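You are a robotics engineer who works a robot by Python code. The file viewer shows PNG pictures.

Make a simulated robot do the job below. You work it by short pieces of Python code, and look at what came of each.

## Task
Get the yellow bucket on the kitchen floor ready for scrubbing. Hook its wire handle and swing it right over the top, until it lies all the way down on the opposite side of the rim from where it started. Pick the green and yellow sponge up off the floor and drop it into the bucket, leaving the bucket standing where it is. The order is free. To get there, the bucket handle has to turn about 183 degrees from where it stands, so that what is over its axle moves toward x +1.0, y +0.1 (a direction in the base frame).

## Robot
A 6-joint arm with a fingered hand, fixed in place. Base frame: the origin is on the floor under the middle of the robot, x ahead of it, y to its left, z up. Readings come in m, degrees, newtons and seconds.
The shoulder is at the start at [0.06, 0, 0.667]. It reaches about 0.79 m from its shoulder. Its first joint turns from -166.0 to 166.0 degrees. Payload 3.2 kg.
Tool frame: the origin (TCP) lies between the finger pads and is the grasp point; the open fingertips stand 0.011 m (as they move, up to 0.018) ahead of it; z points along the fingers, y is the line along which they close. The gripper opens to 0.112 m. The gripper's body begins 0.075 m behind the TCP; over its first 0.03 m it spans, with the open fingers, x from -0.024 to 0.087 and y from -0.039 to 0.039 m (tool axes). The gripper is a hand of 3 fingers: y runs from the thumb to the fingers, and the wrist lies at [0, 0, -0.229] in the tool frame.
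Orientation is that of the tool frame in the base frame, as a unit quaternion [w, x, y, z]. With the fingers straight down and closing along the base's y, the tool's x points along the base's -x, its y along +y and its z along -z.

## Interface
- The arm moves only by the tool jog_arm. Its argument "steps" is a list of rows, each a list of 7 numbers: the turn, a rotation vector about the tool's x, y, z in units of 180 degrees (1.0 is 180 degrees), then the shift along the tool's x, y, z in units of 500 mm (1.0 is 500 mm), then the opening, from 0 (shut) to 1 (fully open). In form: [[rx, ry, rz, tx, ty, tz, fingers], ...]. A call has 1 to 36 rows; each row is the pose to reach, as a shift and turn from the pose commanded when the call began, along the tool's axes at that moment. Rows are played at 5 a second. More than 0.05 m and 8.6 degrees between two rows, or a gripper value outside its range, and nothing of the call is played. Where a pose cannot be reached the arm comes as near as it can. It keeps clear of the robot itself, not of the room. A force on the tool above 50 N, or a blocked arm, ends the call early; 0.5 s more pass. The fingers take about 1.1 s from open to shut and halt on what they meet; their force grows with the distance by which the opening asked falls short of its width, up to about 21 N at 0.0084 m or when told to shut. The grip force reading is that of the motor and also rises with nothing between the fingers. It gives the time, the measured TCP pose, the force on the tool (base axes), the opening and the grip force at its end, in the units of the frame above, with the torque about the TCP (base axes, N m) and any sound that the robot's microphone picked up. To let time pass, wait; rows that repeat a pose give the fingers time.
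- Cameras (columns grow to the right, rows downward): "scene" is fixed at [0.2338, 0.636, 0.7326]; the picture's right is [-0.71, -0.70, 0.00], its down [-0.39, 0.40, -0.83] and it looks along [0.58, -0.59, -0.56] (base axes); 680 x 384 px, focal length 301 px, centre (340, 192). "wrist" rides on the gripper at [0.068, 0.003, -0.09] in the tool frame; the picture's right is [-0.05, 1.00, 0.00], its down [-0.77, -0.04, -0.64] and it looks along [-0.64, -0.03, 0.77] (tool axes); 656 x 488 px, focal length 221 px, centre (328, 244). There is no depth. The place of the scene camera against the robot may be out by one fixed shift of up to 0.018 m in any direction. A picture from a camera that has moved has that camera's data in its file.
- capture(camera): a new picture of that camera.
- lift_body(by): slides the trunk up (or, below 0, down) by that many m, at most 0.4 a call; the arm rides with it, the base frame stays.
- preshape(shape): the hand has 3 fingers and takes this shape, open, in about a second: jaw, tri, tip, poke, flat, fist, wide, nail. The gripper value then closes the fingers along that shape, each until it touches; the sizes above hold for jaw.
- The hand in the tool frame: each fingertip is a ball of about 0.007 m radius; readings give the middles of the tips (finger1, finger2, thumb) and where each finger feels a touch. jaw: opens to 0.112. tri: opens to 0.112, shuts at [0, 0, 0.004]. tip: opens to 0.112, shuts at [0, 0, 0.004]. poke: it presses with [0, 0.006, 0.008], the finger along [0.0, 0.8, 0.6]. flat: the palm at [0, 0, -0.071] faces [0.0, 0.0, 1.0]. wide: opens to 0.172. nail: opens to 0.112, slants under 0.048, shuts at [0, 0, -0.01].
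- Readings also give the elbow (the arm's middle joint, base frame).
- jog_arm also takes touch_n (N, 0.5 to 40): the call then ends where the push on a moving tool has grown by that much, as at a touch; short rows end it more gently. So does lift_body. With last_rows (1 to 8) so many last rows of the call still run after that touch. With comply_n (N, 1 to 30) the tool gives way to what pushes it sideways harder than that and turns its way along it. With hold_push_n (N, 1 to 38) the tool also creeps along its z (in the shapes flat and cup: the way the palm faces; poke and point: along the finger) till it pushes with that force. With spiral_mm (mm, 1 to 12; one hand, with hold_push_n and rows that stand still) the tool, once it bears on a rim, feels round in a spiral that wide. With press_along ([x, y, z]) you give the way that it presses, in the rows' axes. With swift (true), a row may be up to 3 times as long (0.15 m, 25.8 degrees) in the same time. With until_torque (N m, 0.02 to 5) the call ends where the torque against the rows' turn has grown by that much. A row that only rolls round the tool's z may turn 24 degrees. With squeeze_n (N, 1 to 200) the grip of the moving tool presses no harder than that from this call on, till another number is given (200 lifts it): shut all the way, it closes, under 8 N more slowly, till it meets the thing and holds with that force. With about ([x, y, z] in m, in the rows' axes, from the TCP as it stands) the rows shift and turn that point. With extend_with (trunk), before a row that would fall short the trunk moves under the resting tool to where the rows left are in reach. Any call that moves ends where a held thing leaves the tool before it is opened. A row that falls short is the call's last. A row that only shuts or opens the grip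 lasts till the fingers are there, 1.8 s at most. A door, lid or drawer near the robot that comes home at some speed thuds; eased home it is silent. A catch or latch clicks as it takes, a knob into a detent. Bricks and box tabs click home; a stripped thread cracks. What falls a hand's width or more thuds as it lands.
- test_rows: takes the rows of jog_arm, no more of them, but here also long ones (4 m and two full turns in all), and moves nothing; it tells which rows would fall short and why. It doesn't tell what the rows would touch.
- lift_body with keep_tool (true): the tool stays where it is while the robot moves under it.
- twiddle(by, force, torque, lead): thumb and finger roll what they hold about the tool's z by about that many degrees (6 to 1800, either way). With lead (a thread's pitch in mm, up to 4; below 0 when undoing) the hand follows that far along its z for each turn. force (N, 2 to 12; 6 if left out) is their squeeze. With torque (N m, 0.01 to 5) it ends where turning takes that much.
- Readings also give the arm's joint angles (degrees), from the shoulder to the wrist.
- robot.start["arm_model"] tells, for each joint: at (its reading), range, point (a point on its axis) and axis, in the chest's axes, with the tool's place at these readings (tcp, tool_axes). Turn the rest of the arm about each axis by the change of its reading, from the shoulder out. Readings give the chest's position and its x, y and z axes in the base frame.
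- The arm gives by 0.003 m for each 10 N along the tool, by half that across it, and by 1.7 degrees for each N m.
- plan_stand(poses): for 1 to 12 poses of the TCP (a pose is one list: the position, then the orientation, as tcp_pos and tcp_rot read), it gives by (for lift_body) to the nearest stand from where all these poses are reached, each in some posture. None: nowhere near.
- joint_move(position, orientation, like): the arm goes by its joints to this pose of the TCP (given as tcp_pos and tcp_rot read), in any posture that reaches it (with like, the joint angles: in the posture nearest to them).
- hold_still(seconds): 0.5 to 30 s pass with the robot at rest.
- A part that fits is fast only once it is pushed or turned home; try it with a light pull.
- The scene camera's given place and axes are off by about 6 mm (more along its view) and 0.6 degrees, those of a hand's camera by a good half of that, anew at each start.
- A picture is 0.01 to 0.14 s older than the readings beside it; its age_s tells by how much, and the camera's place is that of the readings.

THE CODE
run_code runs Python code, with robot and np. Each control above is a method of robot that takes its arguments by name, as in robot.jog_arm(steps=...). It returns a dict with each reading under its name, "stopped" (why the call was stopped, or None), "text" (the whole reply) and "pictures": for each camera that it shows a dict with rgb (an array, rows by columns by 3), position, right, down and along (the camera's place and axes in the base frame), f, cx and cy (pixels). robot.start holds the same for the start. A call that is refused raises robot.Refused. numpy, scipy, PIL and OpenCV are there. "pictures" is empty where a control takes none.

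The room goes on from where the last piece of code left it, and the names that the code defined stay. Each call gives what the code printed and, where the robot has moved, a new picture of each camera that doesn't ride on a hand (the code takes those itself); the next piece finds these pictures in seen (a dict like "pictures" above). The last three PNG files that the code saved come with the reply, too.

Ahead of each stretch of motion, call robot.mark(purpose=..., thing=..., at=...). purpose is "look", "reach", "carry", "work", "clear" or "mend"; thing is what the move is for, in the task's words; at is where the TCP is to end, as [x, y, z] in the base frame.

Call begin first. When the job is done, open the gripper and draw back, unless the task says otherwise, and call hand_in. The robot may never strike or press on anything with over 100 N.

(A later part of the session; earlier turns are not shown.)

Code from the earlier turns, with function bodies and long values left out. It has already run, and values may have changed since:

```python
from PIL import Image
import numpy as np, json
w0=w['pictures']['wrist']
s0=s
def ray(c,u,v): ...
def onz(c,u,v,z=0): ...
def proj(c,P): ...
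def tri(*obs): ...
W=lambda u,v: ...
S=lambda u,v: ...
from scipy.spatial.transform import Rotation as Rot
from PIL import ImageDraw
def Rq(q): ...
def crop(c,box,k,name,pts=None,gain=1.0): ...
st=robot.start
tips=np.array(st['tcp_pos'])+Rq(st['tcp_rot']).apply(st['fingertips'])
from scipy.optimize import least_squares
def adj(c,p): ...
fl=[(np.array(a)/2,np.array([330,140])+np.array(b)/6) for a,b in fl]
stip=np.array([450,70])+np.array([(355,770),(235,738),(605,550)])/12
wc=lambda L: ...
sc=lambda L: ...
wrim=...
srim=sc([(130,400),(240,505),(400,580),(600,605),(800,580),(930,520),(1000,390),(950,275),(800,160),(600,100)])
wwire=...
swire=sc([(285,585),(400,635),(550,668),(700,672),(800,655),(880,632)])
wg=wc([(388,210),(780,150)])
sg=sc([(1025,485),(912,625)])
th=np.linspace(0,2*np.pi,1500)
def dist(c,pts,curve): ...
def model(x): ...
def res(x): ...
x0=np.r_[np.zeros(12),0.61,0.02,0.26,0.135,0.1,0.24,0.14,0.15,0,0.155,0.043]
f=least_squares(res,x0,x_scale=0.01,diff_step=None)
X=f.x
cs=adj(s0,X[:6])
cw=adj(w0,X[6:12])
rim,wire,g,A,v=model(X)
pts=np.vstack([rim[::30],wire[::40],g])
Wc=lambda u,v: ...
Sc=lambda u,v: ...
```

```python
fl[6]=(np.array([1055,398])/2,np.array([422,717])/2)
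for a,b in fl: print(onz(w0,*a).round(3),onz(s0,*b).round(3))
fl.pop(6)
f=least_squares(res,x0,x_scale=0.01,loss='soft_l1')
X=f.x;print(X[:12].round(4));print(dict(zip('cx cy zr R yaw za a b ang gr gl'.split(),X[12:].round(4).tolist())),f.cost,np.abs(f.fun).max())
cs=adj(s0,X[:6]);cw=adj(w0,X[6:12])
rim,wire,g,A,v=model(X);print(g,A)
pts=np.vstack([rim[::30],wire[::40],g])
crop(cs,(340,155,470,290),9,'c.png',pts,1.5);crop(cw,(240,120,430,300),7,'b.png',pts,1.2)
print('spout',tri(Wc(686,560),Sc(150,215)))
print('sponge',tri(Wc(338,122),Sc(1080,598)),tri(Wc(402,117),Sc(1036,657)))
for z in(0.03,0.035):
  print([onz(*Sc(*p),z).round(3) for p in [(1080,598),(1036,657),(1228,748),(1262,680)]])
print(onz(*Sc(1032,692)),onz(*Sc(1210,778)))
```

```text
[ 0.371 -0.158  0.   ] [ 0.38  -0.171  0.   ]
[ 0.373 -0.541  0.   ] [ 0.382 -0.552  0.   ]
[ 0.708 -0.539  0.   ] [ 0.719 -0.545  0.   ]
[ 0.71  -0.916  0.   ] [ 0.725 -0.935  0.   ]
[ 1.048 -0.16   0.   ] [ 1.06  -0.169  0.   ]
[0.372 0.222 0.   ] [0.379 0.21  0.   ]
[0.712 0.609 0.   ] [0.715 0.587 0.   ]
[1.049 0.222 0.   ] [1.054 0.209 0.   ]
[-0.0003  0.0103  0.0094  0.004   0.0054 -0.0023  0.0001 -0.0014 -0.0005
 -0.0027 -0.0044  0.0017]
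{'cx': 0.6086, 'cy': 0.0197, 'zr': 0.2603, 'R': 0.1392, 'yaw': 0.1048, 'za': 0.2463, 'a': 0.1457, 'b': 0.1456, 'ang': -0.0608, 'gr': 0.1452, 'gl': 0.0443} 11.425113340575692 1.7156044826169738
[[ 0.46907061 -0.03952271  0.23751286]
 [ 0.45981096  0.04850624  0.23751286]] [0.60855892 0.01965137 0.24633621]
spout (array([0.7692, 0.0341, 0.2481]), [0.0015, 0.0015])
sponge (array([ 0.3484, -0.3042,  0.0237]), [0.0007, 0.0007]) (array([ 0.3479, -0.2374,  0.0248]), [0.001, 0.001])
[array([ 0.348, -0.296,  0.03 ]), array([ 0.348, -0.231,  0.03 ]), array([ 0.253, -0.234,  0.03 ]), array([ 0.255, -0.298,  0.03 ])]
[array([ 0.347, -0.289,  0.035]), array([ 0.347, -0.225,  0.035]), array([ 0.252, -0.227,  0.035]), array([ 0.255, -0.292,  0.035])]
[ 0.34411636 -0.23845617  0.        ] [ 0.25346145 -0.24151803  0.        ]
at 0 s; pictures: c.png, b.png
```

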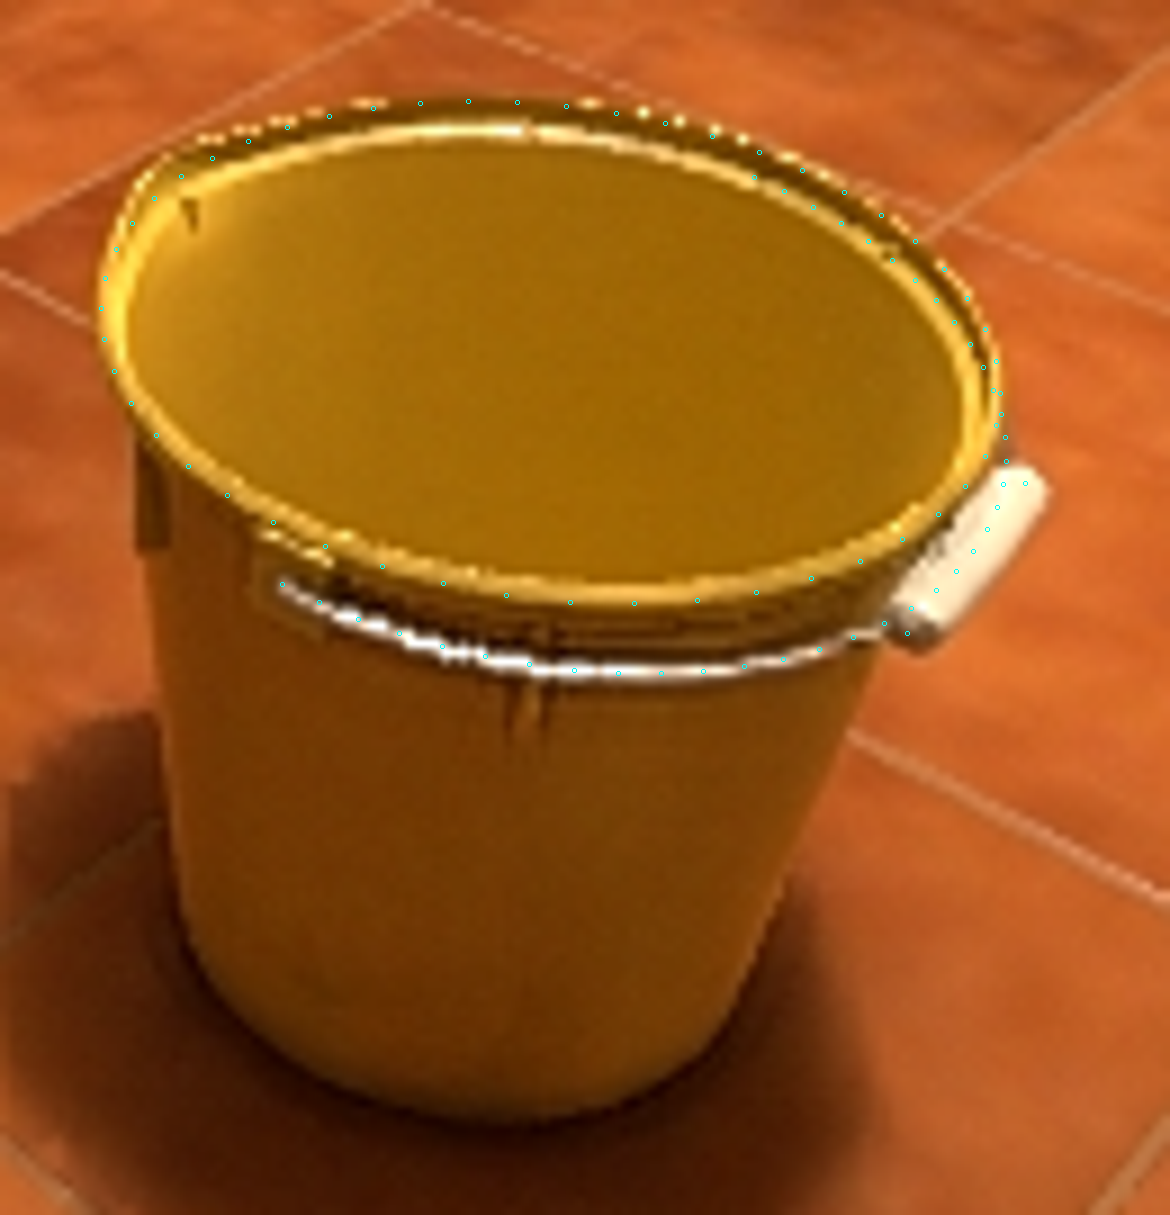

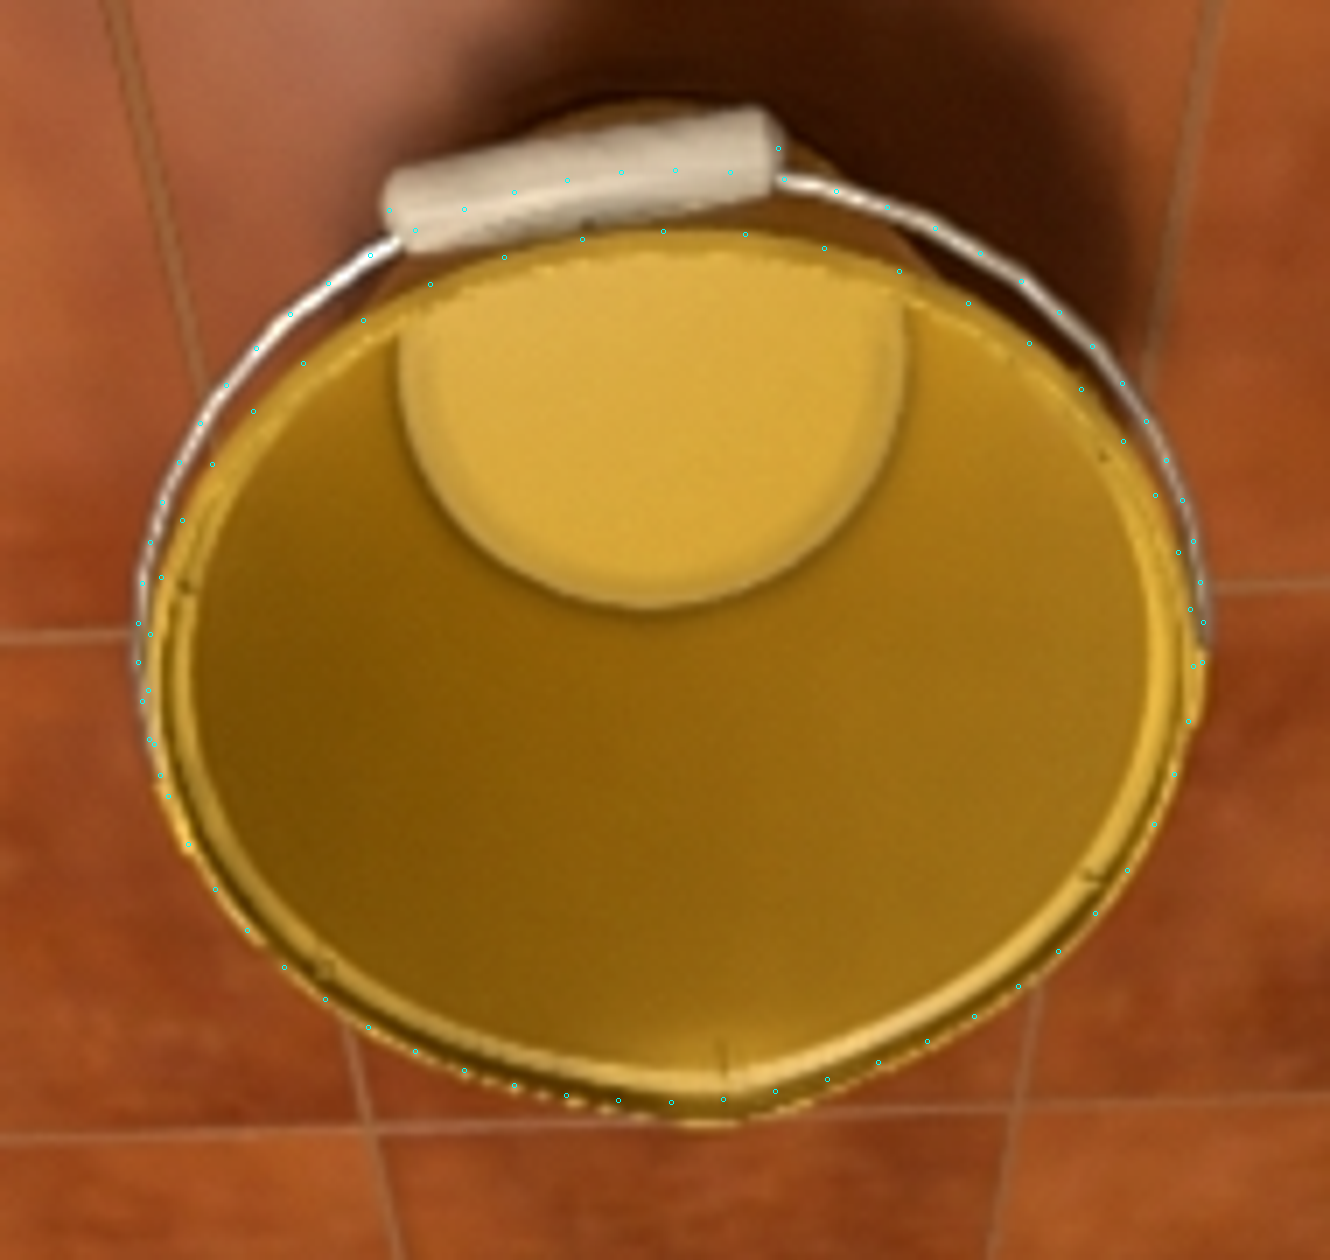

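```python
for z in(0.2,0.25,0.28,0.3,0.33):
    print(z,[onz(cs,u/2,v/2,z).round(3)[:2].tolist() for u,v in[(1103,596),(1170,480),(1050,600),(1085,530),(1125,470),(1160,462),(1220,470),(1100,710),(1200,765)]])
print([onz(cs,u/2,v/2,0.02).round(3) for u,v in[(995,700),(1000,745)]], onz(cs,1062/2,428/2),onz(cs,1140/2,460/2))
def q_of(R):
    q=R.as_quat(); return [float(q[3]),float(q[0]),float(q[1]),float(q[2])]
def ori(yaw,tilt=0,tyaw=0):
    # yaw 0 = start orientation; tilt: fingers lean toward direction tyaw
    R0=Rot.from_matrix(np.array([[-1,0,0],[0,1,0],[0,0,-1.]]))
    ax=np.array([np.sin(np.radians(tyaw)),-np.cos(np.radians(tyaw)),0])
    return Rot.from_rotvec(ax*np.radians(tilt))*Rot.from_euler('z',yaw,degrees=True)*R0
print(ori(0,45,0).apply([0,0,1]))
for yaw in(0,180,-90,90):
    r=robot.plan_stand(poses=[[0.30,-0.268,0.014]+q_of(ori(yaw))]);print(yaw,r['text'])
for yaw in(96,-84):
  for t in(40,50,60):
    r=robot.plan_stand(poses=[[0.46,0.004,0.23]+q_of(ori(yaw,t,6)),[0.61,0.02,0.39]+q_of(ori(yaw,t,6)),[0.755,0.035,0.25]+q_of(ori(yaw,t,6))]);print(yaw,t,r['text'])
```

```text
0.2 [[0.193, 0.051], [0.182, -0.206], [0.231, 0.096], [0.235, -0.035], [0.228, -0.186], [0.199, -0.237], [0.139, -0.274], [0.161, 0.186], [0.089, 0.178]]
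0.25 [[0.197, 0.106], [0.187, -0.127], [0.232, 0.147], [0.234, 0.028], [0.229, -0.11], [0.202, -0.156], [0.148, -0.189], [0.168, 0.228], [0.102, 0.221]]
0.28 [[0.199, 0.139], [0.19, -0.08], [0.232, 0.177], [0.234, 0.065], [0.229, -0.063], [0.204, -0.107], [0.153, -0.138], [0.172, 0.254], [0.11, 0.247]]
0.3 [[0.201, 0.161], [0.191, -0.048], [0.232, 0.197], [0.234, 0.09], [0.229, -0.033], [0.206, -0.074], [0.157, -0.104], [0.174, 0.271], [0.116, 0.264]]
0.33 [[0.203, 0.194], [0.194, -0.001], [0.232, 0.228], [0.234, 0.128], [0.23, 0.013], [0.207, -0.025], [0.162, -0.054], [0.178, 0.296], [0.124, 0.29]]
[array([0.23 , 0.108, 0.02 ]), array([0.206, 0.156, 0.02 ])] [ 0.34738591 -0.54454537  0.        ] [ 0.21406813 -0.54375327  0.        ]
[ 0.70710678  0.         -0.70710678]
0 by: -0.1
180 by: -0.1
-90 by: -0.1
90 by: -0.1
96 40 by: None
96 50 by: None
96 60 by: None
-84 40 by: None
-84 50 by: None
-84 60 by: None
at 0 s; pictures: scene
```

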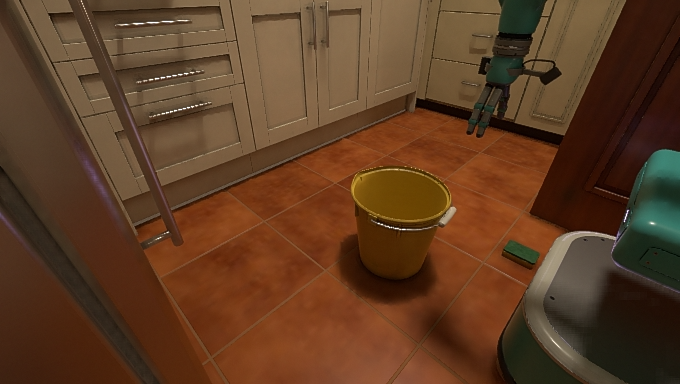

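```python
am=robot.start['arm_model']
AT=np.array(am['at']);PT=np.array(am['point']);AX=np.array(am['axis']);RG=np.array(am['range'])
T0=np.array(am['tcp']);R0m=np.array(am['tool_axes']).T
J=[0,1,3,4,5,6]
def fk(q,cz=0.6671):
    R=np.eye(3);t=np.zeros(3);pts=[]
    for i in J:
        pts.append(R@PT[i]+t+[0,0,cz])
        Ri=Rot.from_rotvec(AX[i]/np.linalg.norm(AX[i])*np.radians(q[i]-AT[i])).as_matrix()
        t=R@(PT[i]-Ri@PT[i])+t;R=R@Ri
    return R@T0+t+[0,0,cz],R@R0m,pts
def ik(p,R,q0,cz):
    Rm=R.as_matrix()
    def r(x):
        q=np.zeros(7);q[J]=x;P,M,_=fk(q,cz)
        return np.r_[(P-p),0.2*Rot.from_matrix(M@Rm.T).as_rotvec()]
    f=least_squares(r,np.clip(np.array(q0)[J],RG[J,0]+.01,RG[J,1]-.01),bounds=(RG[J,0],RG[J,1]),x_scale=10,max_nfev=60)
    q=np.zeros(7);q[J]=f.x;return q,np.linalg.norm(f.fun)
uu=np.array([np.cos(0.1048),np.sin(0.1048),0]);vv=np.array([-uu[1],uu[0],0]);ZZ=np.array([0,0,1.])
def H(th,r=0.1455): 
    t=np.radians(th);return A+r*(-uu*np.cos(t)+ZZ*np.sin(t))
for yaw in(96,-84,6,186):
  for thh in(-5,90,150,175):
    print(yaw,thh,[(t,robot.plan_stand(poses=[H(thh).tolist()+q_of(ori(yaw,t,6))])['text'][4:]) for t in(0,20,30,40,50,60,70,80)])
```

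```text
96 -5 [(0, '0.0'), (20, '0.0'), (30, '0.0'), (40, '0.0'), (50, '0.0'), (60, '0.0'), (70, '0.0'), (80, 'None')]
96 90 [(0, 'None'), (20, '0.0'), (30, '0.0'), (40, '0.0'), (50, '0.0'), (60, '0.0'), (70, '0.0'), (80, '0.0')]
96 150 [(0, 'None'), (20, 'None'), (30, 'None'), (40, '-0.1'), (50, '-0.1'), (60, '-0.1'), (70, '-0.1'), (80, '-0.1')]
96 175 [(0, 'None'), (20, 'None'), (30, 'None'), (40, 'None'), (50, 'None'), (60, '-0.1'), (70, '-0.1'), (80, 'None')]
-84 -5 [(0, '0.0'), (20, '0.0'), (30, '0.0'), (40, '0.0'), (50, '0.0'), (60, '0.0'), (70, '0.0'), (80, 'None')]
-84 90 [(0, 'None'), (20, '0.0'), (30, '0.0'), (40, '0.0'), (50, '0.0'), (60, '0.0'), (70, '0.0'), (80, '0.0')]
-84 150 [(0, 'None'), (20, 'None'), (30, 'None'), (40, '-0.1'), (50, '-0.1'), (60, '-0.1'), (70, '-0.1'), (80, '-0.1')]
-84 175 [(0, 'None'), (20, 'None'), (30, 'None'), (40, 'None'), (50, 'None'), (60, '-0.1'), (70, '-0.1'), (80, 'None')]
6 -5 [(0, '0.0'), (20, '0.0'), (30, '0.0'), (40, '0.0'), (50, '0.0'), (60, '0.0'), (70, '0.0'), (80, 'None')]
6 90 [(0, 'None'), (20, '0.0'), (30, '0.0'), (40, '0.0'), (50, '0.0'), (60, '0.0'), (70, '0.0'), (80, '0.0')]
6 150 [(0, 'None'), (20, 'None'), (30, 'None'), (40, '-0.1'), (50, '-0.1'), (60, '-0.1'), (70, '-0.1'), (80, '-0.1')]
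6 175 [(0, 'None'), (20, 'None'), (30, 'None'), (40, 'None'), (50, 'None'), (60, '-0.1'), (70, '-0.1'), (80, 'None')]
186 -5 [(0, '0.0'), (20, '0.0'), (30, '0.0'), (40, '0.0'), (50, '0.0'), (60, '0.0'), (70, '0.0'), (80, 'None')]
186 90 [(0, 'None'), (20, '0.0'), (30, '0.0'), (40, '0.0'), (50, '0.0'), (60, '0.0'), (70, '0.0'), (80, '0.0')]
186 150 [(0, 'None'), (20, 'None'), (30, 'None'), (40, '-0.1'), (50, '-0.1'), (60, '-0.1'), (70, '-0.1'), (80, '-0.1')]
186 175 [(0, 'None'), (20, 'None'), (30, 'None'), (40, 'None'), (50, 'None'), (60, '-0.1'), (70, '-0.1'), (80, 'None')]
at 0 s; pictures: scene
```

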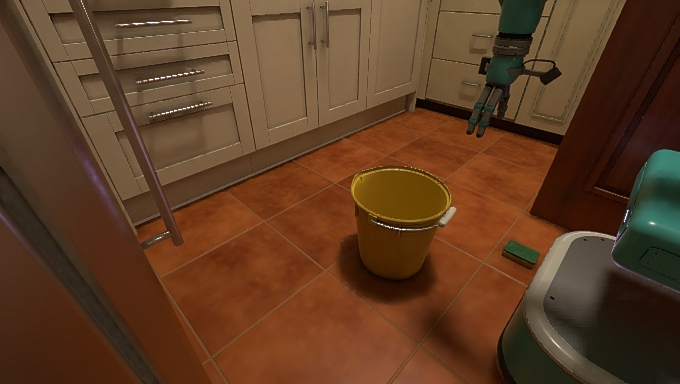

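```python
from scipy.spatial.transform import Slerp
q0=np.array(robot.start['joint angles'])
def follow(q,poses,cz,n=8,show=True):
    for (p0,Ra),(p1,Rb) in zip(poses[:-1],poses[1:]):
        sl=Slerp([0,1],Rot.concatenate([Ra,Rb]));em=0;dm=0
        for s in np.linspace(0,1,n+1)[1:]:
            qn,e=ik(np.array(p0)*(1-s)+np.array(p1)*s,sl(s),q,cz);em=max(em,e);dm=max(dm,np.abs(qn-q).max());q=qn
        if show: print(np.round(p1,3),q.round(0),'err %.4f dq %.0f'%(em,dm))
    return q
cz=0.667-0.14
P=[([0.428,0.017,0.374],ori(0)),([0.32,-0.26,0.2],ori(0)),([0.30,-0.268,0.019],ori(2)),([0.32,-0.25,0.3],ori(2))]
qa=follow(q0,P,cz)
for yaw in(96,-84):
    print(yaw)
    Pp=[P[-1],([0.58,0.0,0.30],ori(yaw/2,25,6)),([0.45,0.0,0.34],ori(yaw,50,6)),([0.45,0.0,0.25],ori(yaw,60,6))]+[(H(t)+ori(yaw,60,6).apply([0,0,0.03]),ori(yaw,60,6)) for t in(30,60,90,120,150,165)]
    follow(qa,Pp,cz)
```

```text
[ 0.32 -0.26  0.2 ] [  45.   55.    0.  109.   -5.   19. -140.] err 0.0000 dq 7
[ 0.3   -0.268  0.019] [  48.   88.    0.   86.   -2.    7. -142.] err 0.0000 dq 4
[ 0.32 -0.25  0.3 ] [  44.   37.    0.  114.   -8.   33. -144.] err 0.0000 dq 7
96
[0.58 0.   0.3 ] [   1.   48.    0.   96.   12.   13. -157.] err 0.0000 dq 6
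[0.45 0.   0.34] [   5.   35.    0.  147.    5.  -60. -164.] err 0.0047 dq 42
[0.45 0.   0.25] [   6.   67.    0.  141.   23. -106. -152.] err 0.0046 dq 7
[0.509 0.009 0.304] [   3.   52.    0.  136.   15.  -80. -158.] err 0.0000 dq 3
[0.562 0.015 0.357] [   1.   42.    0.  127.    7.  -58. -163.] err 0.0000 dq 3
[0.634 0.022 0.377] [  -0.   45.    0.  109.    1.  -40. -165.] err 0.0000 dq 2
[0.707 0.03  0.357] [  -1.   57.    0.   86.   -4.  -27. -166.] err 0.0000 dq 3
[0.76  0.036 0.304] [  -2.   74.    0.   61.  -10.  -17. -164.] err 0.0000 dq 4
[0.774 0.037 0.269] [  -2.   83.    0.   48.  -15.  -13. -160.] err 0.0000 dq 2
-84
[0.58 0.   0.3 ] [  1.  48.   0.  96.  12.  13. -67.] err 0.0000 dq 20
[0.45 0.   0.34] [  10.   29.    0.  141.  138.   39. -172.] err 0.0394 dq 68
[0.45 0.   0.25] [  14.   49.    0.  131.  129.   51. -172.] err 0.0886 dq 3
[0.509 0.009 0.304] [   9.   43.    0.  127.  136.   48. -172.] err 0.0849 dq 1
[0.562 0.015 0.357] [   6.   39.    0.  121.  142.   42. -172.] err 0.0567 dq 1
[0.634 0.022 0.377] [   2.   44.    0.  106.  149.   34. -172.] err 0.0333 dq 2
[0.707 0.03  0.357] [  -0.   57.    0.   85.  155.   25. -172.] err 0.0167 dq 3
[0.76  0.036 0.304] [  -2.   74.    0.   61.  161.   17. -172.] err 0.0066 dq 4
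[0.774 0.037 0.269] [  -2.   83.    0.   48.  158.   13. -167.] err 0.0001 dq 2
at 0 s; pictures: none, as the robot has not moved
```

```python
robot.mark(purpose='reach',thing='green and yellow sponge',at=[0.301,-0.269,0.019])
r=robot.lift_body(by=-0.14);print(r['text'])
w1=robot.capture(camera='wrist')['pictures']['wrist']
def adjw(c):
    # wrist-camera correction, carried in the camera's own axes
    B0=np.array([w0['right'],w0['down'],w0['along']]).T;B=np.array([c['right'],c['down'],c['along']]).T
    M=B@B0.T;return adj(c,np.r_[M@X[6:9],M@X[9:12]])
crop(adjw(w1),(180,90,480,370),4,'b.png',pts,1.2)
```

```text
clock: 2.2
tcp_pos: [0.4288, 0.017, 0.3742]
tcp_rot: [-0.001, 0.0, 1.0, 0.001]
ft_force: [-0.6, -1.2, -0.6]
ft_torque: [0.03, 0.0, 0.04]
width: 0.1119
grip_force: 0.0
shape: jaw
fingertips: [[0.0099, 0.0621, 0.0052], [-0.0101, 0.0618, 0.0049], [-0.0001, -0.0632, 0.0037]]
joint angles: [-2.6, 27.9, 0.0, 109.9, -12.9, 49.1, -100.2]
elbow: [0.2298, 0.0067, 0.7744]
trunk travel left (down, up): [-0.01, 0.58]
chest position: [-0.0002, 0.0003, 0.5282]
chest axes: [[1.0, 0.0, 0.0], [0.0, 1.0, -0.0001], [0.0, 0.0001, 1.0]]
at 2 s; pictures: scene, b.png
```

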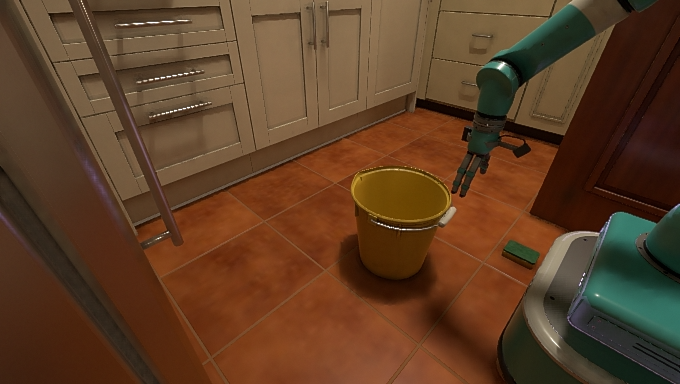

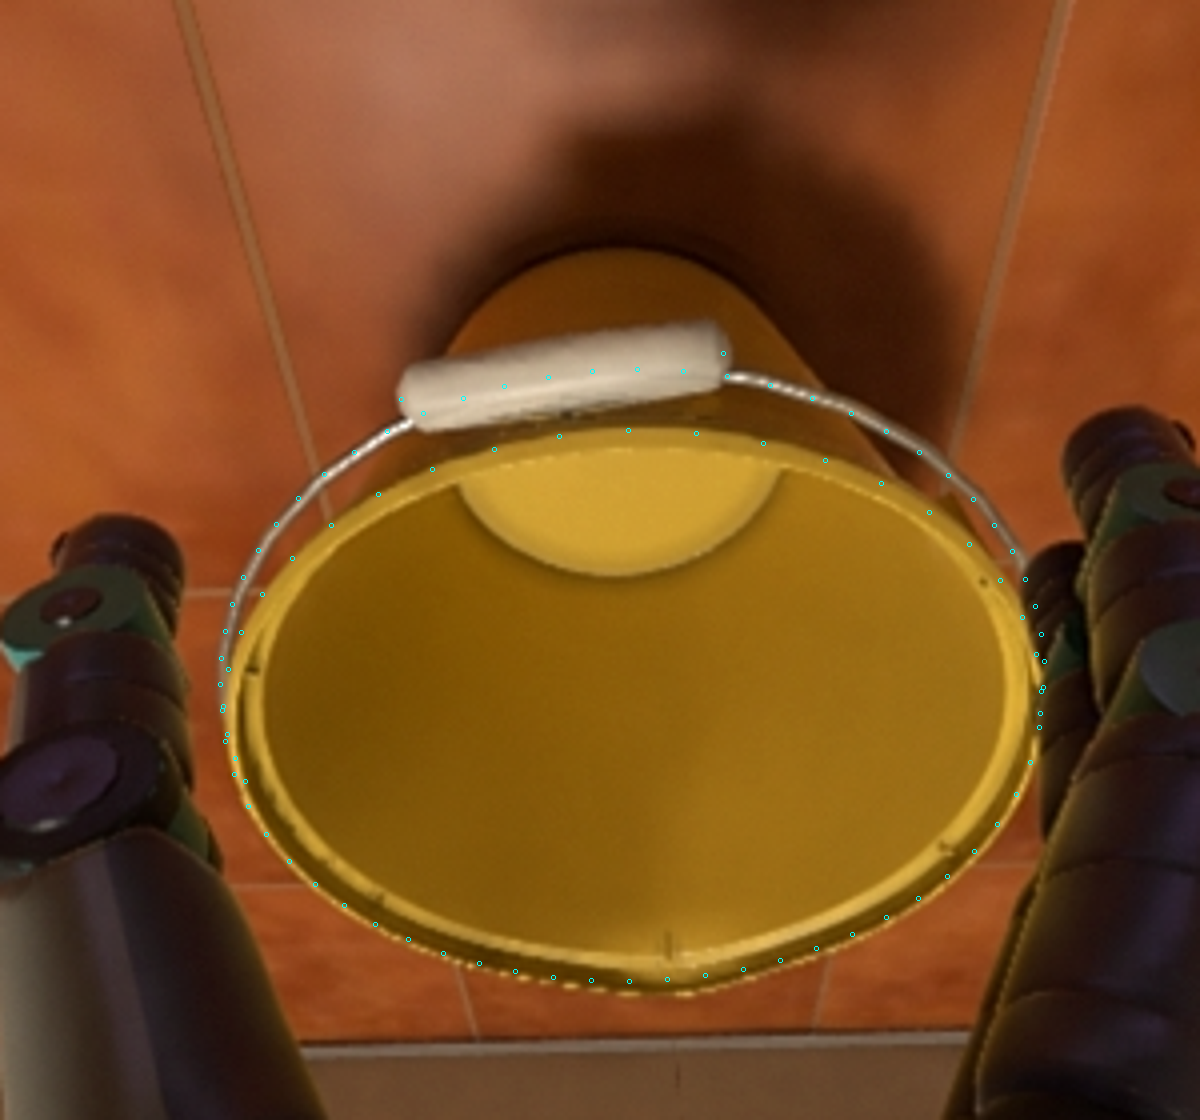

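```python
from scipy.interpolate import CubicSpline, PchipInterpolator
from scipy.spatial.transform import RotationSpline
cmd={'p':np.array(r['tcp_pos']),'R':Rq(r['tcp_rot']),'g':1.0}
def rows_of(poses):
    out=[]
    for p,R,gp in poses:
        out.append([float(x) for x in np.r_[(cmd['R'].inv()*R).as_rotvec()/np.pi,cmd['R'].inv().apply(np.array(p)-cmd['p'])/0.5,np.clip(gp,0,1)]])
    return out
def path(wps,vmax=0.2,wmax=35,n=None):
    W_=[(cmd['p'],cmd['R'],cmd['g'])]+list(wps)
    d=[max(np.linalg.norm(np.array(b[0])-a[0])/vmax,np.degrees((a[1].inv()*b[1]).magnitude())/wmax,1e-3) for a,b in zip(W_[:-1],W_[1:])]
    T=np.r_[0,np.cumsum(d)]
    fp=CubicSpline(T,[w[0] for w in W_],bc_type='natural');fg=PchipInterpolator(T,[w[2] for w in W_])
    fr=CubicSpline(T,[(W_[0][1].inv()*w[1]).as_rotvec() for w in W_],bc_type='natural')
    ta=min(0.6,T[-1]);tot=T[-1]+ta
    N=n or int(np.ceil(tot/0.2));t=np.linspace(0,tot,N+1)[1:]
    s=np.where(t<ta,t*t/(2*ta),np.where(t>tot-ta,T[-1]-(tot-t)**2/(2*ta),t-ta/2))
    return [(fp(x),W_[0][1]*Rot.from_rotvec(fr(x)),float(fg(x))) for x in s]
def go(poses,**kw):
    global r
    r=robot.jog_arm(steps=rows_of(poses),**kw)
    if r['stopped']: cmd.update(p=np.array(r['tcp_pos']),R=Rq(r['tcp_rot']),g=poses[-1][2])
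    else: cmd.update(p=np.array(poses[-1][0]),R=poses[-1][1],g=poses[-1][2])
    print(r['text']);print('pose err',(np.array(r['tcp_pos'])-poses[-1][0]).round(4),np.degrees((Rq(r['tcp_rot']).inv()*poses[-1][1]).magnitude()).round(2))
    return r
def wrist(): return adjw(robot.capture(camera='wrist')['pictures']['wrist'])
ps=path([([0.365,-0.16,0.31],ori(1),1.0),([0.308,-0.26,0.18],ori(2),0.95),([0.301,-0.269,0.09],ori(2),0.9)])
print(len(ps),np.array([p[0] for p in ps]).round(3))
t=robot.test_rows(steps=rows_of(ps));print(t['text'])
```

```text
15 [[ 0.427  0.011  0.373]
 [ 0.421 -0.007  0.369]
 [ 0.412 -0.036  0.361]
 [ 0.4   -0.071  0.351]
 [ 0.388 -0.106  0.338]
 [ 0.374 -0.139  0.322]
 [ 0.36  -0.171  0.303]
 [ 0.345 -0.199  0.279]
 [ 0.331 -0.224  0.251]
 [ 0.318 -0.245  0.219]
 [ 0.309 -0.259  0.184]
 [ 0.304 -0.266  0.147]
 [ 0.302 -0.268  0.116]
 [ 0.301 -0.269  0.096]
 [ 0.301 -0.269  0.09 ]]
every row is in reach
fingertips at the last pose, as now bent (base frame): [[0.289, -0.208, 0.085], [0.309, -0.208, 0.085], [0.303, -0.333, 0.086]]
at 2 s; pictures: scene
```

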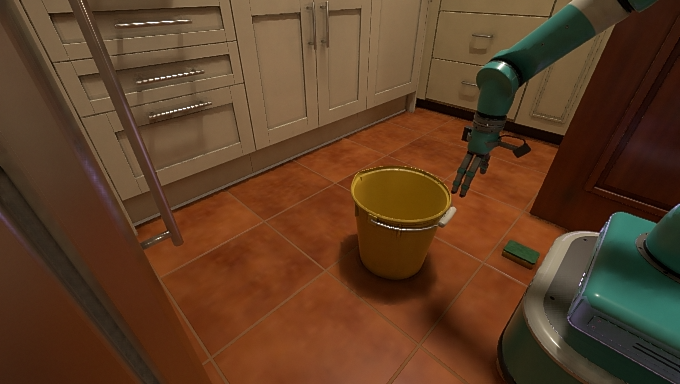

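```python
go(ps)
w2=wrist()
SP=np.array([[0.348,-0.302,0.026],[0.348,-0.236,0.026],[0.253,-0.239,0.026],[0.255,-0.304,0.026]])
crop(w2,(0,0,656,488),2,'b.png',SP,1.3)
```

```text
clock: 5.7
tcp_pos: [0.3005, -0.2703, 0.0894]
tcp_rot: [0.001, -0.019, 1.0, -0.001]
ft_force: [-0.8, 1.1, 0.3]
ft_torque: [0.0, -0.01, -0.02]
width: 0.1002
grip_force: 0.1
shape: jaw
fingertips: [[0.0096, 0.0574, 0.0039], [-0.0093, 0.0579, 0.0043], [0.0009, -0.0581, 0.0034]]
joint angles: [48.3, 74.9, 0.0, 97.9, -1.9, 8.2, -142.5]
elbow: [0.2587, -0.2218, 0.5694]
joints allow a turn about the tool's z of: [20.0, -30.0]
trunk travel left (down, up): [-0.01, 0.58]
chest position: [-0.0002, 0.0003, 0.5282]
chest axes: [[1.0, 0.0, 0.0], [0.0, 1.0, 0.0], [0.0, 0.0, 1.0]]
pose err [-0.0005 -0.0013 -0.0006] 0.24
at 6 s; pictures: scene, b.png
```

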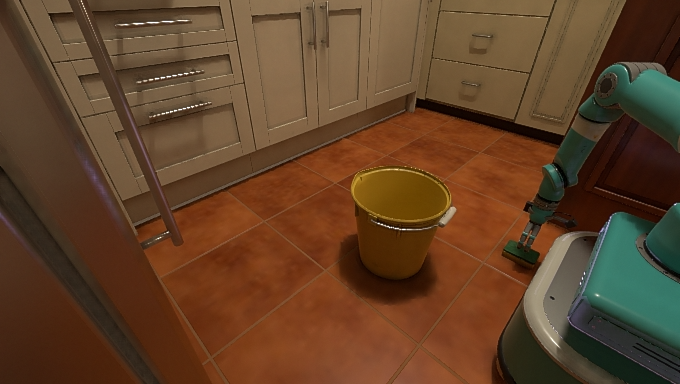

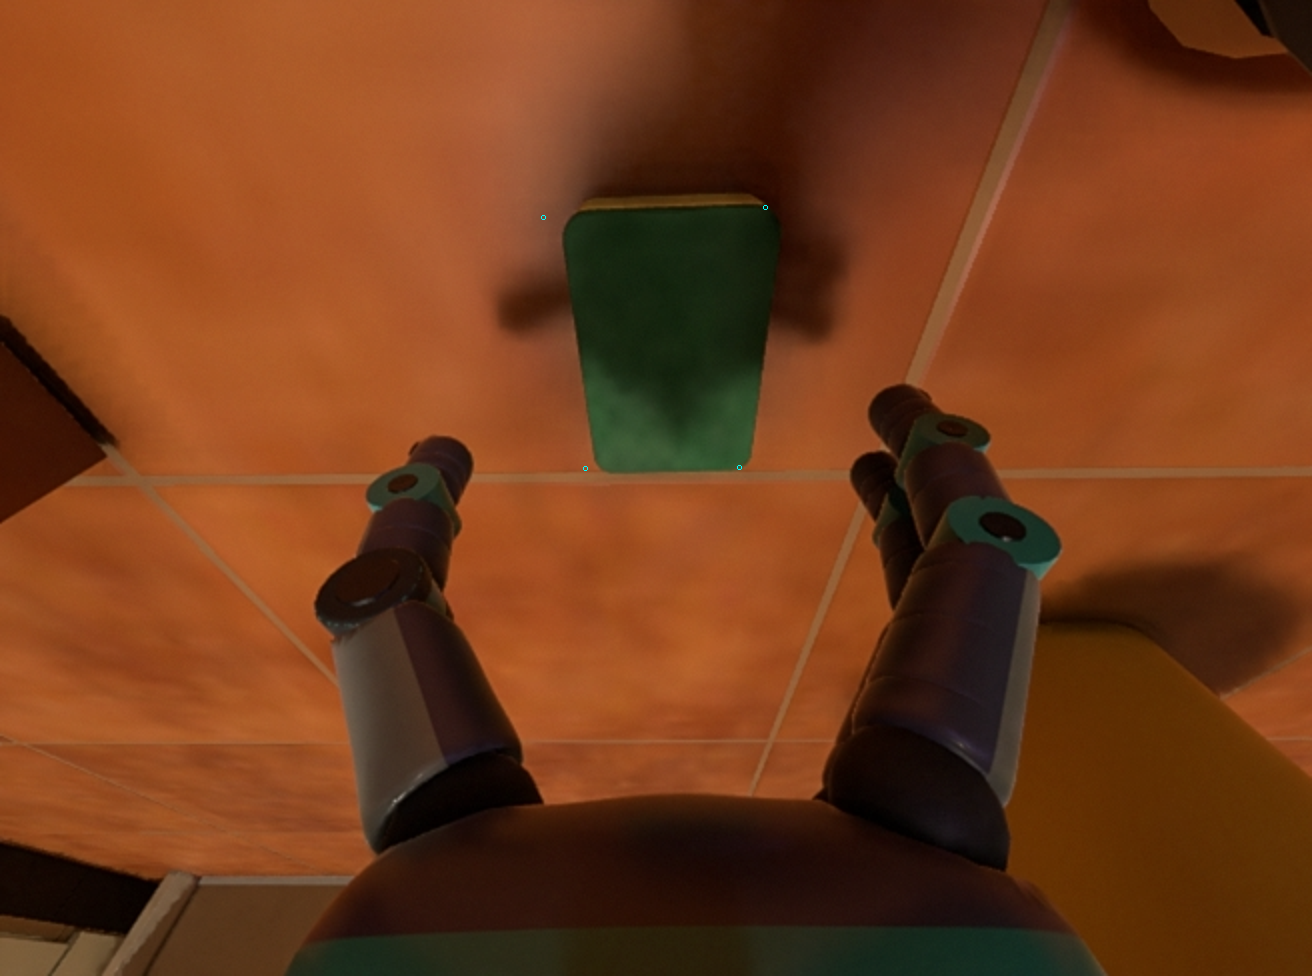

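```python
c4=np.array([onz(w2,u/2,v/2,0.028) for u,v in[(560,211),(783,205),(750,471),(595,473)]]);print(c4.round(4));cS=c4.mean(0);print(cS)
G=np.array([cS[0],cS[1],0.019])
robot.mark(purpose='reach',thing='green and yellow sponge',at=G.tolist())
ps=path([(G,ori(1.5),0.8)],vmax=0.12)
go(ps)
if not r['stopped']:
    go([(G,ori(1.5),0.0)],squeeze_n=8)
w3=wrist();crop(w3,(0,0,656,488),2,'b.png',None,1.5)
```

```text
[[ 0.2532 -0.2986  0.028 ]
 [ 0.2522 -0.2346  0.028 ]
 [ 0.3483 -0.2316  0.028 ]
 [ 0.349  -0.2977  0.028 ]]
[ 0.3007018  -0.26562597  0.028     ]
clock: 7.1
tcp_pos: [0.3006, -0.2669, 0.0179]
tcp_rot: [0.0, -0.014, 1.0, 0.0]
ft_force: [0.4, -0.3, 0.0]
ft_torque: [-0.04, -0.02, 0.0]
width: 0.0883
grip_force: 0.0
shape: jaw
fingertips: [[0.0101, 0.0491, 0.0049], [-0.0098, 0.0496, 0.0054], [-0.0001, -0.0507, 0.0039]]
joint angles: [47.9, 88.3, 0.0, 85.4, -1.7, 7.3, -141.5]
elbow: [0.258, -0.2178, 0.5026]
joints allow a turn about the tool's z of: [20.0, -30.0]
trunk travel left (down, up): [-0.01, 0.58]
chest position: [-0.0002, 0.0003, 0.5282]
chest axes: [[1.0, 0.0, 0.0], [0.0, 1.0, 0.0001], [0.0, -0.0001, 1.0]]
pose err [-0.0001 -0.0013 -0.0011] 0.1
clock: 9.0
tcp_pos: [0.3007, -0.267, 0.0184]
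tcp_rot: [0.001, -0.014, 1.0, 0.0]
ft_force: [0.1, 0.0, -0.6]
mean force: [-0.1, -0.15, 0.06]
ft_torque: [0.02, -0.01, 0.01]
width: 0.0581
grip_force: 0.0
shape: jaw
fingertips: [[0.0106, 0.0323, 0.0048], [-0.0107, 0.0335, 0.005], [0.0004, -0.0384, 0.004]]
joint angles: [48.0, 88.2, 0.0, 85.5, -1.7, 7.2, -141.4]
elbow: [0.258, -0.2178, 0.5026]
joints allow a turn about the tool's z of: [20.0, -30.0]
trunk travel left (down, up): [-0.01, 0.58]
chest position: [-0.0002, 0.0003, 0.5282]
chest axes: [[1.0, 0.0, 0.0], [0.0, 1.0, 0.0], [0.0, 0.0, 1.0]]
pose err [-0.     -0.0014 -0.0006] 0.15
at 9 s; pictures: scene, b.png
```

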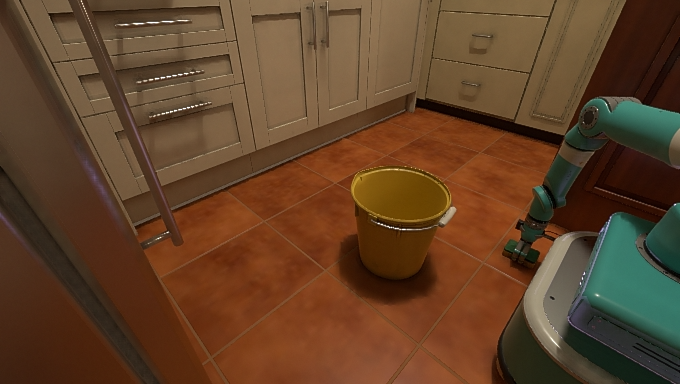

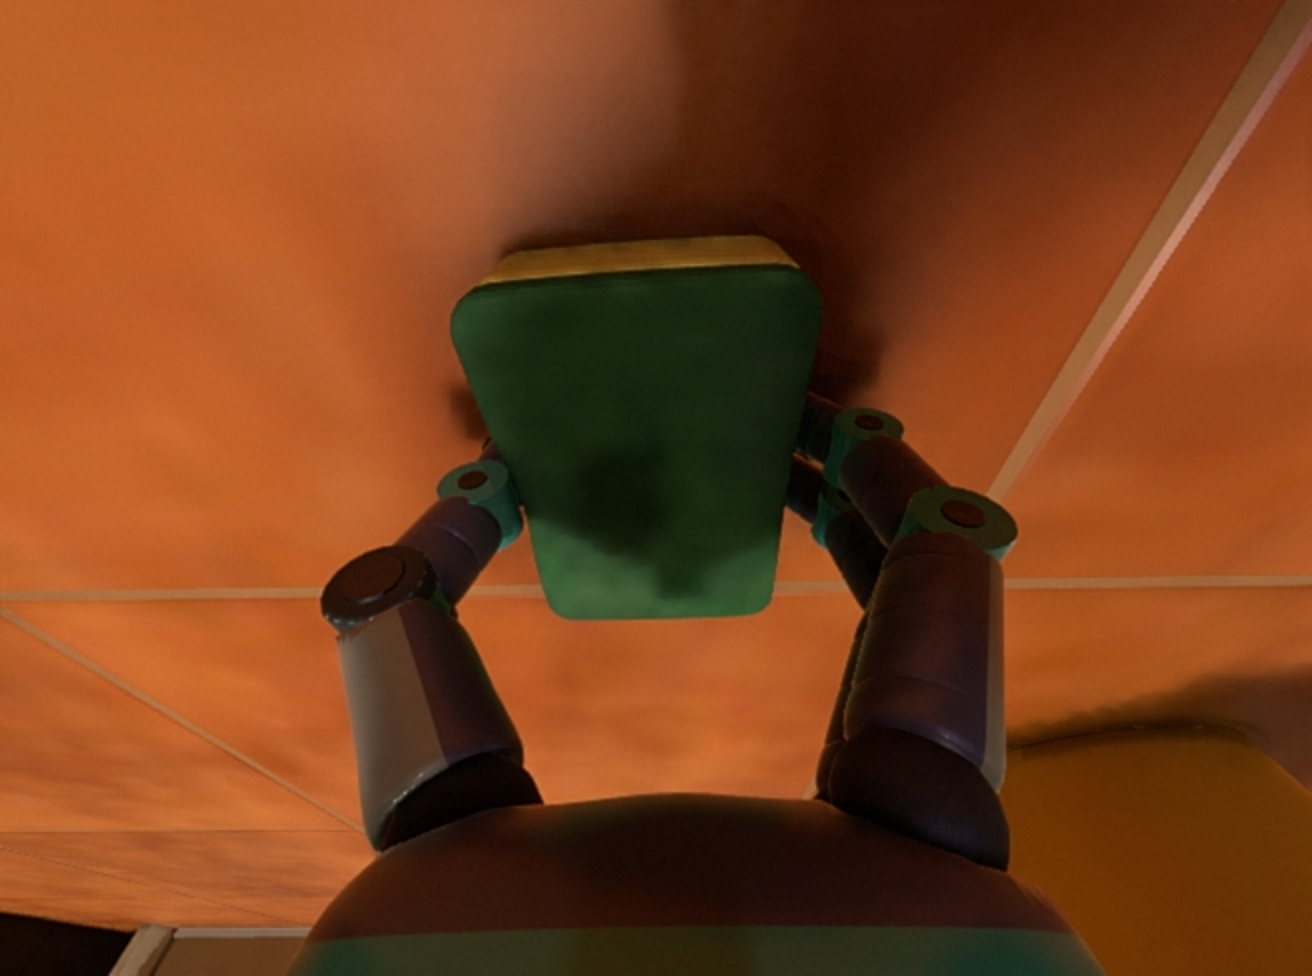

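```python
r=robot.hold_still(seconds=0.5);print(r['text'])
w3=wrist();crop(w3,(150,100,530,400),3,'b.png',None,1.8)
```

```text
clock: 9.5
tcp_pos: [0.3007, -0.267, 0.0184]
tcp_rot: [0.001, -0.014, 1.0, 0.0]
ft_force: [0.6, 0.8, -0.6]
mean force: [0.33, -0.1, -0.17]
ft_torque: [0.01, 0.01, 0.0]
width: 0.054
grip_force: 0.1
shape: jaw
fingertips: [[0.01, 0.0287, 0.0047], [-0.0093, 0.0299, 0.0056], [-0.0004, -0.0408, 0.0035]]
joint angles: [48.0, 88.2, 0.0, 85.5, -1.7, 7.2, -141.4]
elbow: [0.258, -0.2178, 0.5026]
trunk travel left (down, up): [-0.01, 0.58]
chest position: [-0.0002, 0.0003, 0.5282]
chest axes: [[1.0, 0.0, 0.0], [0.0, 1.0, 0.0], [0.0, 0.0, 1.0]]
at 10 s; pictures: scene, b.png
```

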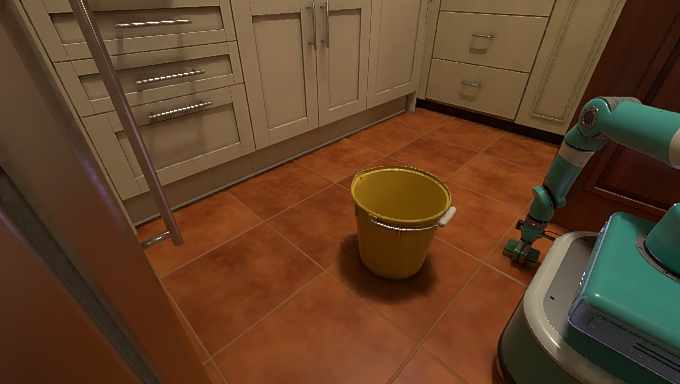

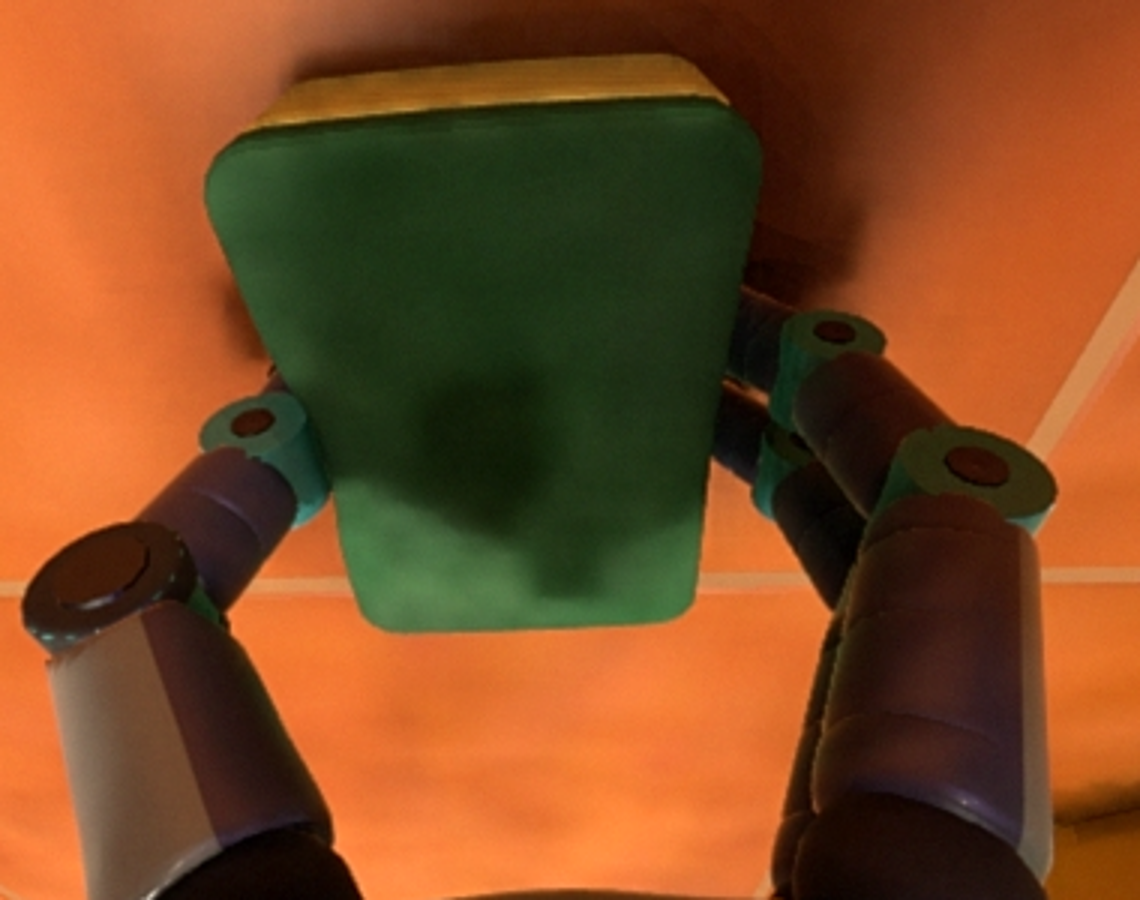

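```python
go([(G,ori(1.5),0.0)],squeeze_n=15)
w3=wrist();crop(w3,(150,100,530,400),3,'b.png',None,1.8)
```

```text
clock: 10.2
tcp_pos: [0.3007, -0.267, 0.0183]
tcp_rot: [0.0, -0.014, 1.0, 0.0]
ft_force: [-0.1, 0.3, -0.2]
mean force: [0.07, 0.29, -0.05]
ft_torque: [0.02, -0.01, -0.04]
width: 0.0481
grip_force: 0.0
shape: jaw
fingertips: [[0.0098, 0.0235, 0.0054], [-0.0107, 0.0249, 0.0051], [-0.0007, -0.0418, 0.0036]]
joint angles: [48.0, 88.2, 0.0, 85.5, -1.7, 7.2, -141.4]
elbow: [0.258, -0.2178, 0.5026]
joints allow a turn about the tool's z of: [20.0, -30.0]
trunk travel left (down, up): [-0.01, 0.58]
chest position: [-0.0002, 0.0003, 0.5282]
chest axes: [[1.0, 0.0, 0.0], [0.0, 1.0, 0.0], [0.0, 0.0, 1.0]]
pose err [-0.     -0.0014 -0.0007] 0.1
at 10 s; pictures: scene, b.png
```

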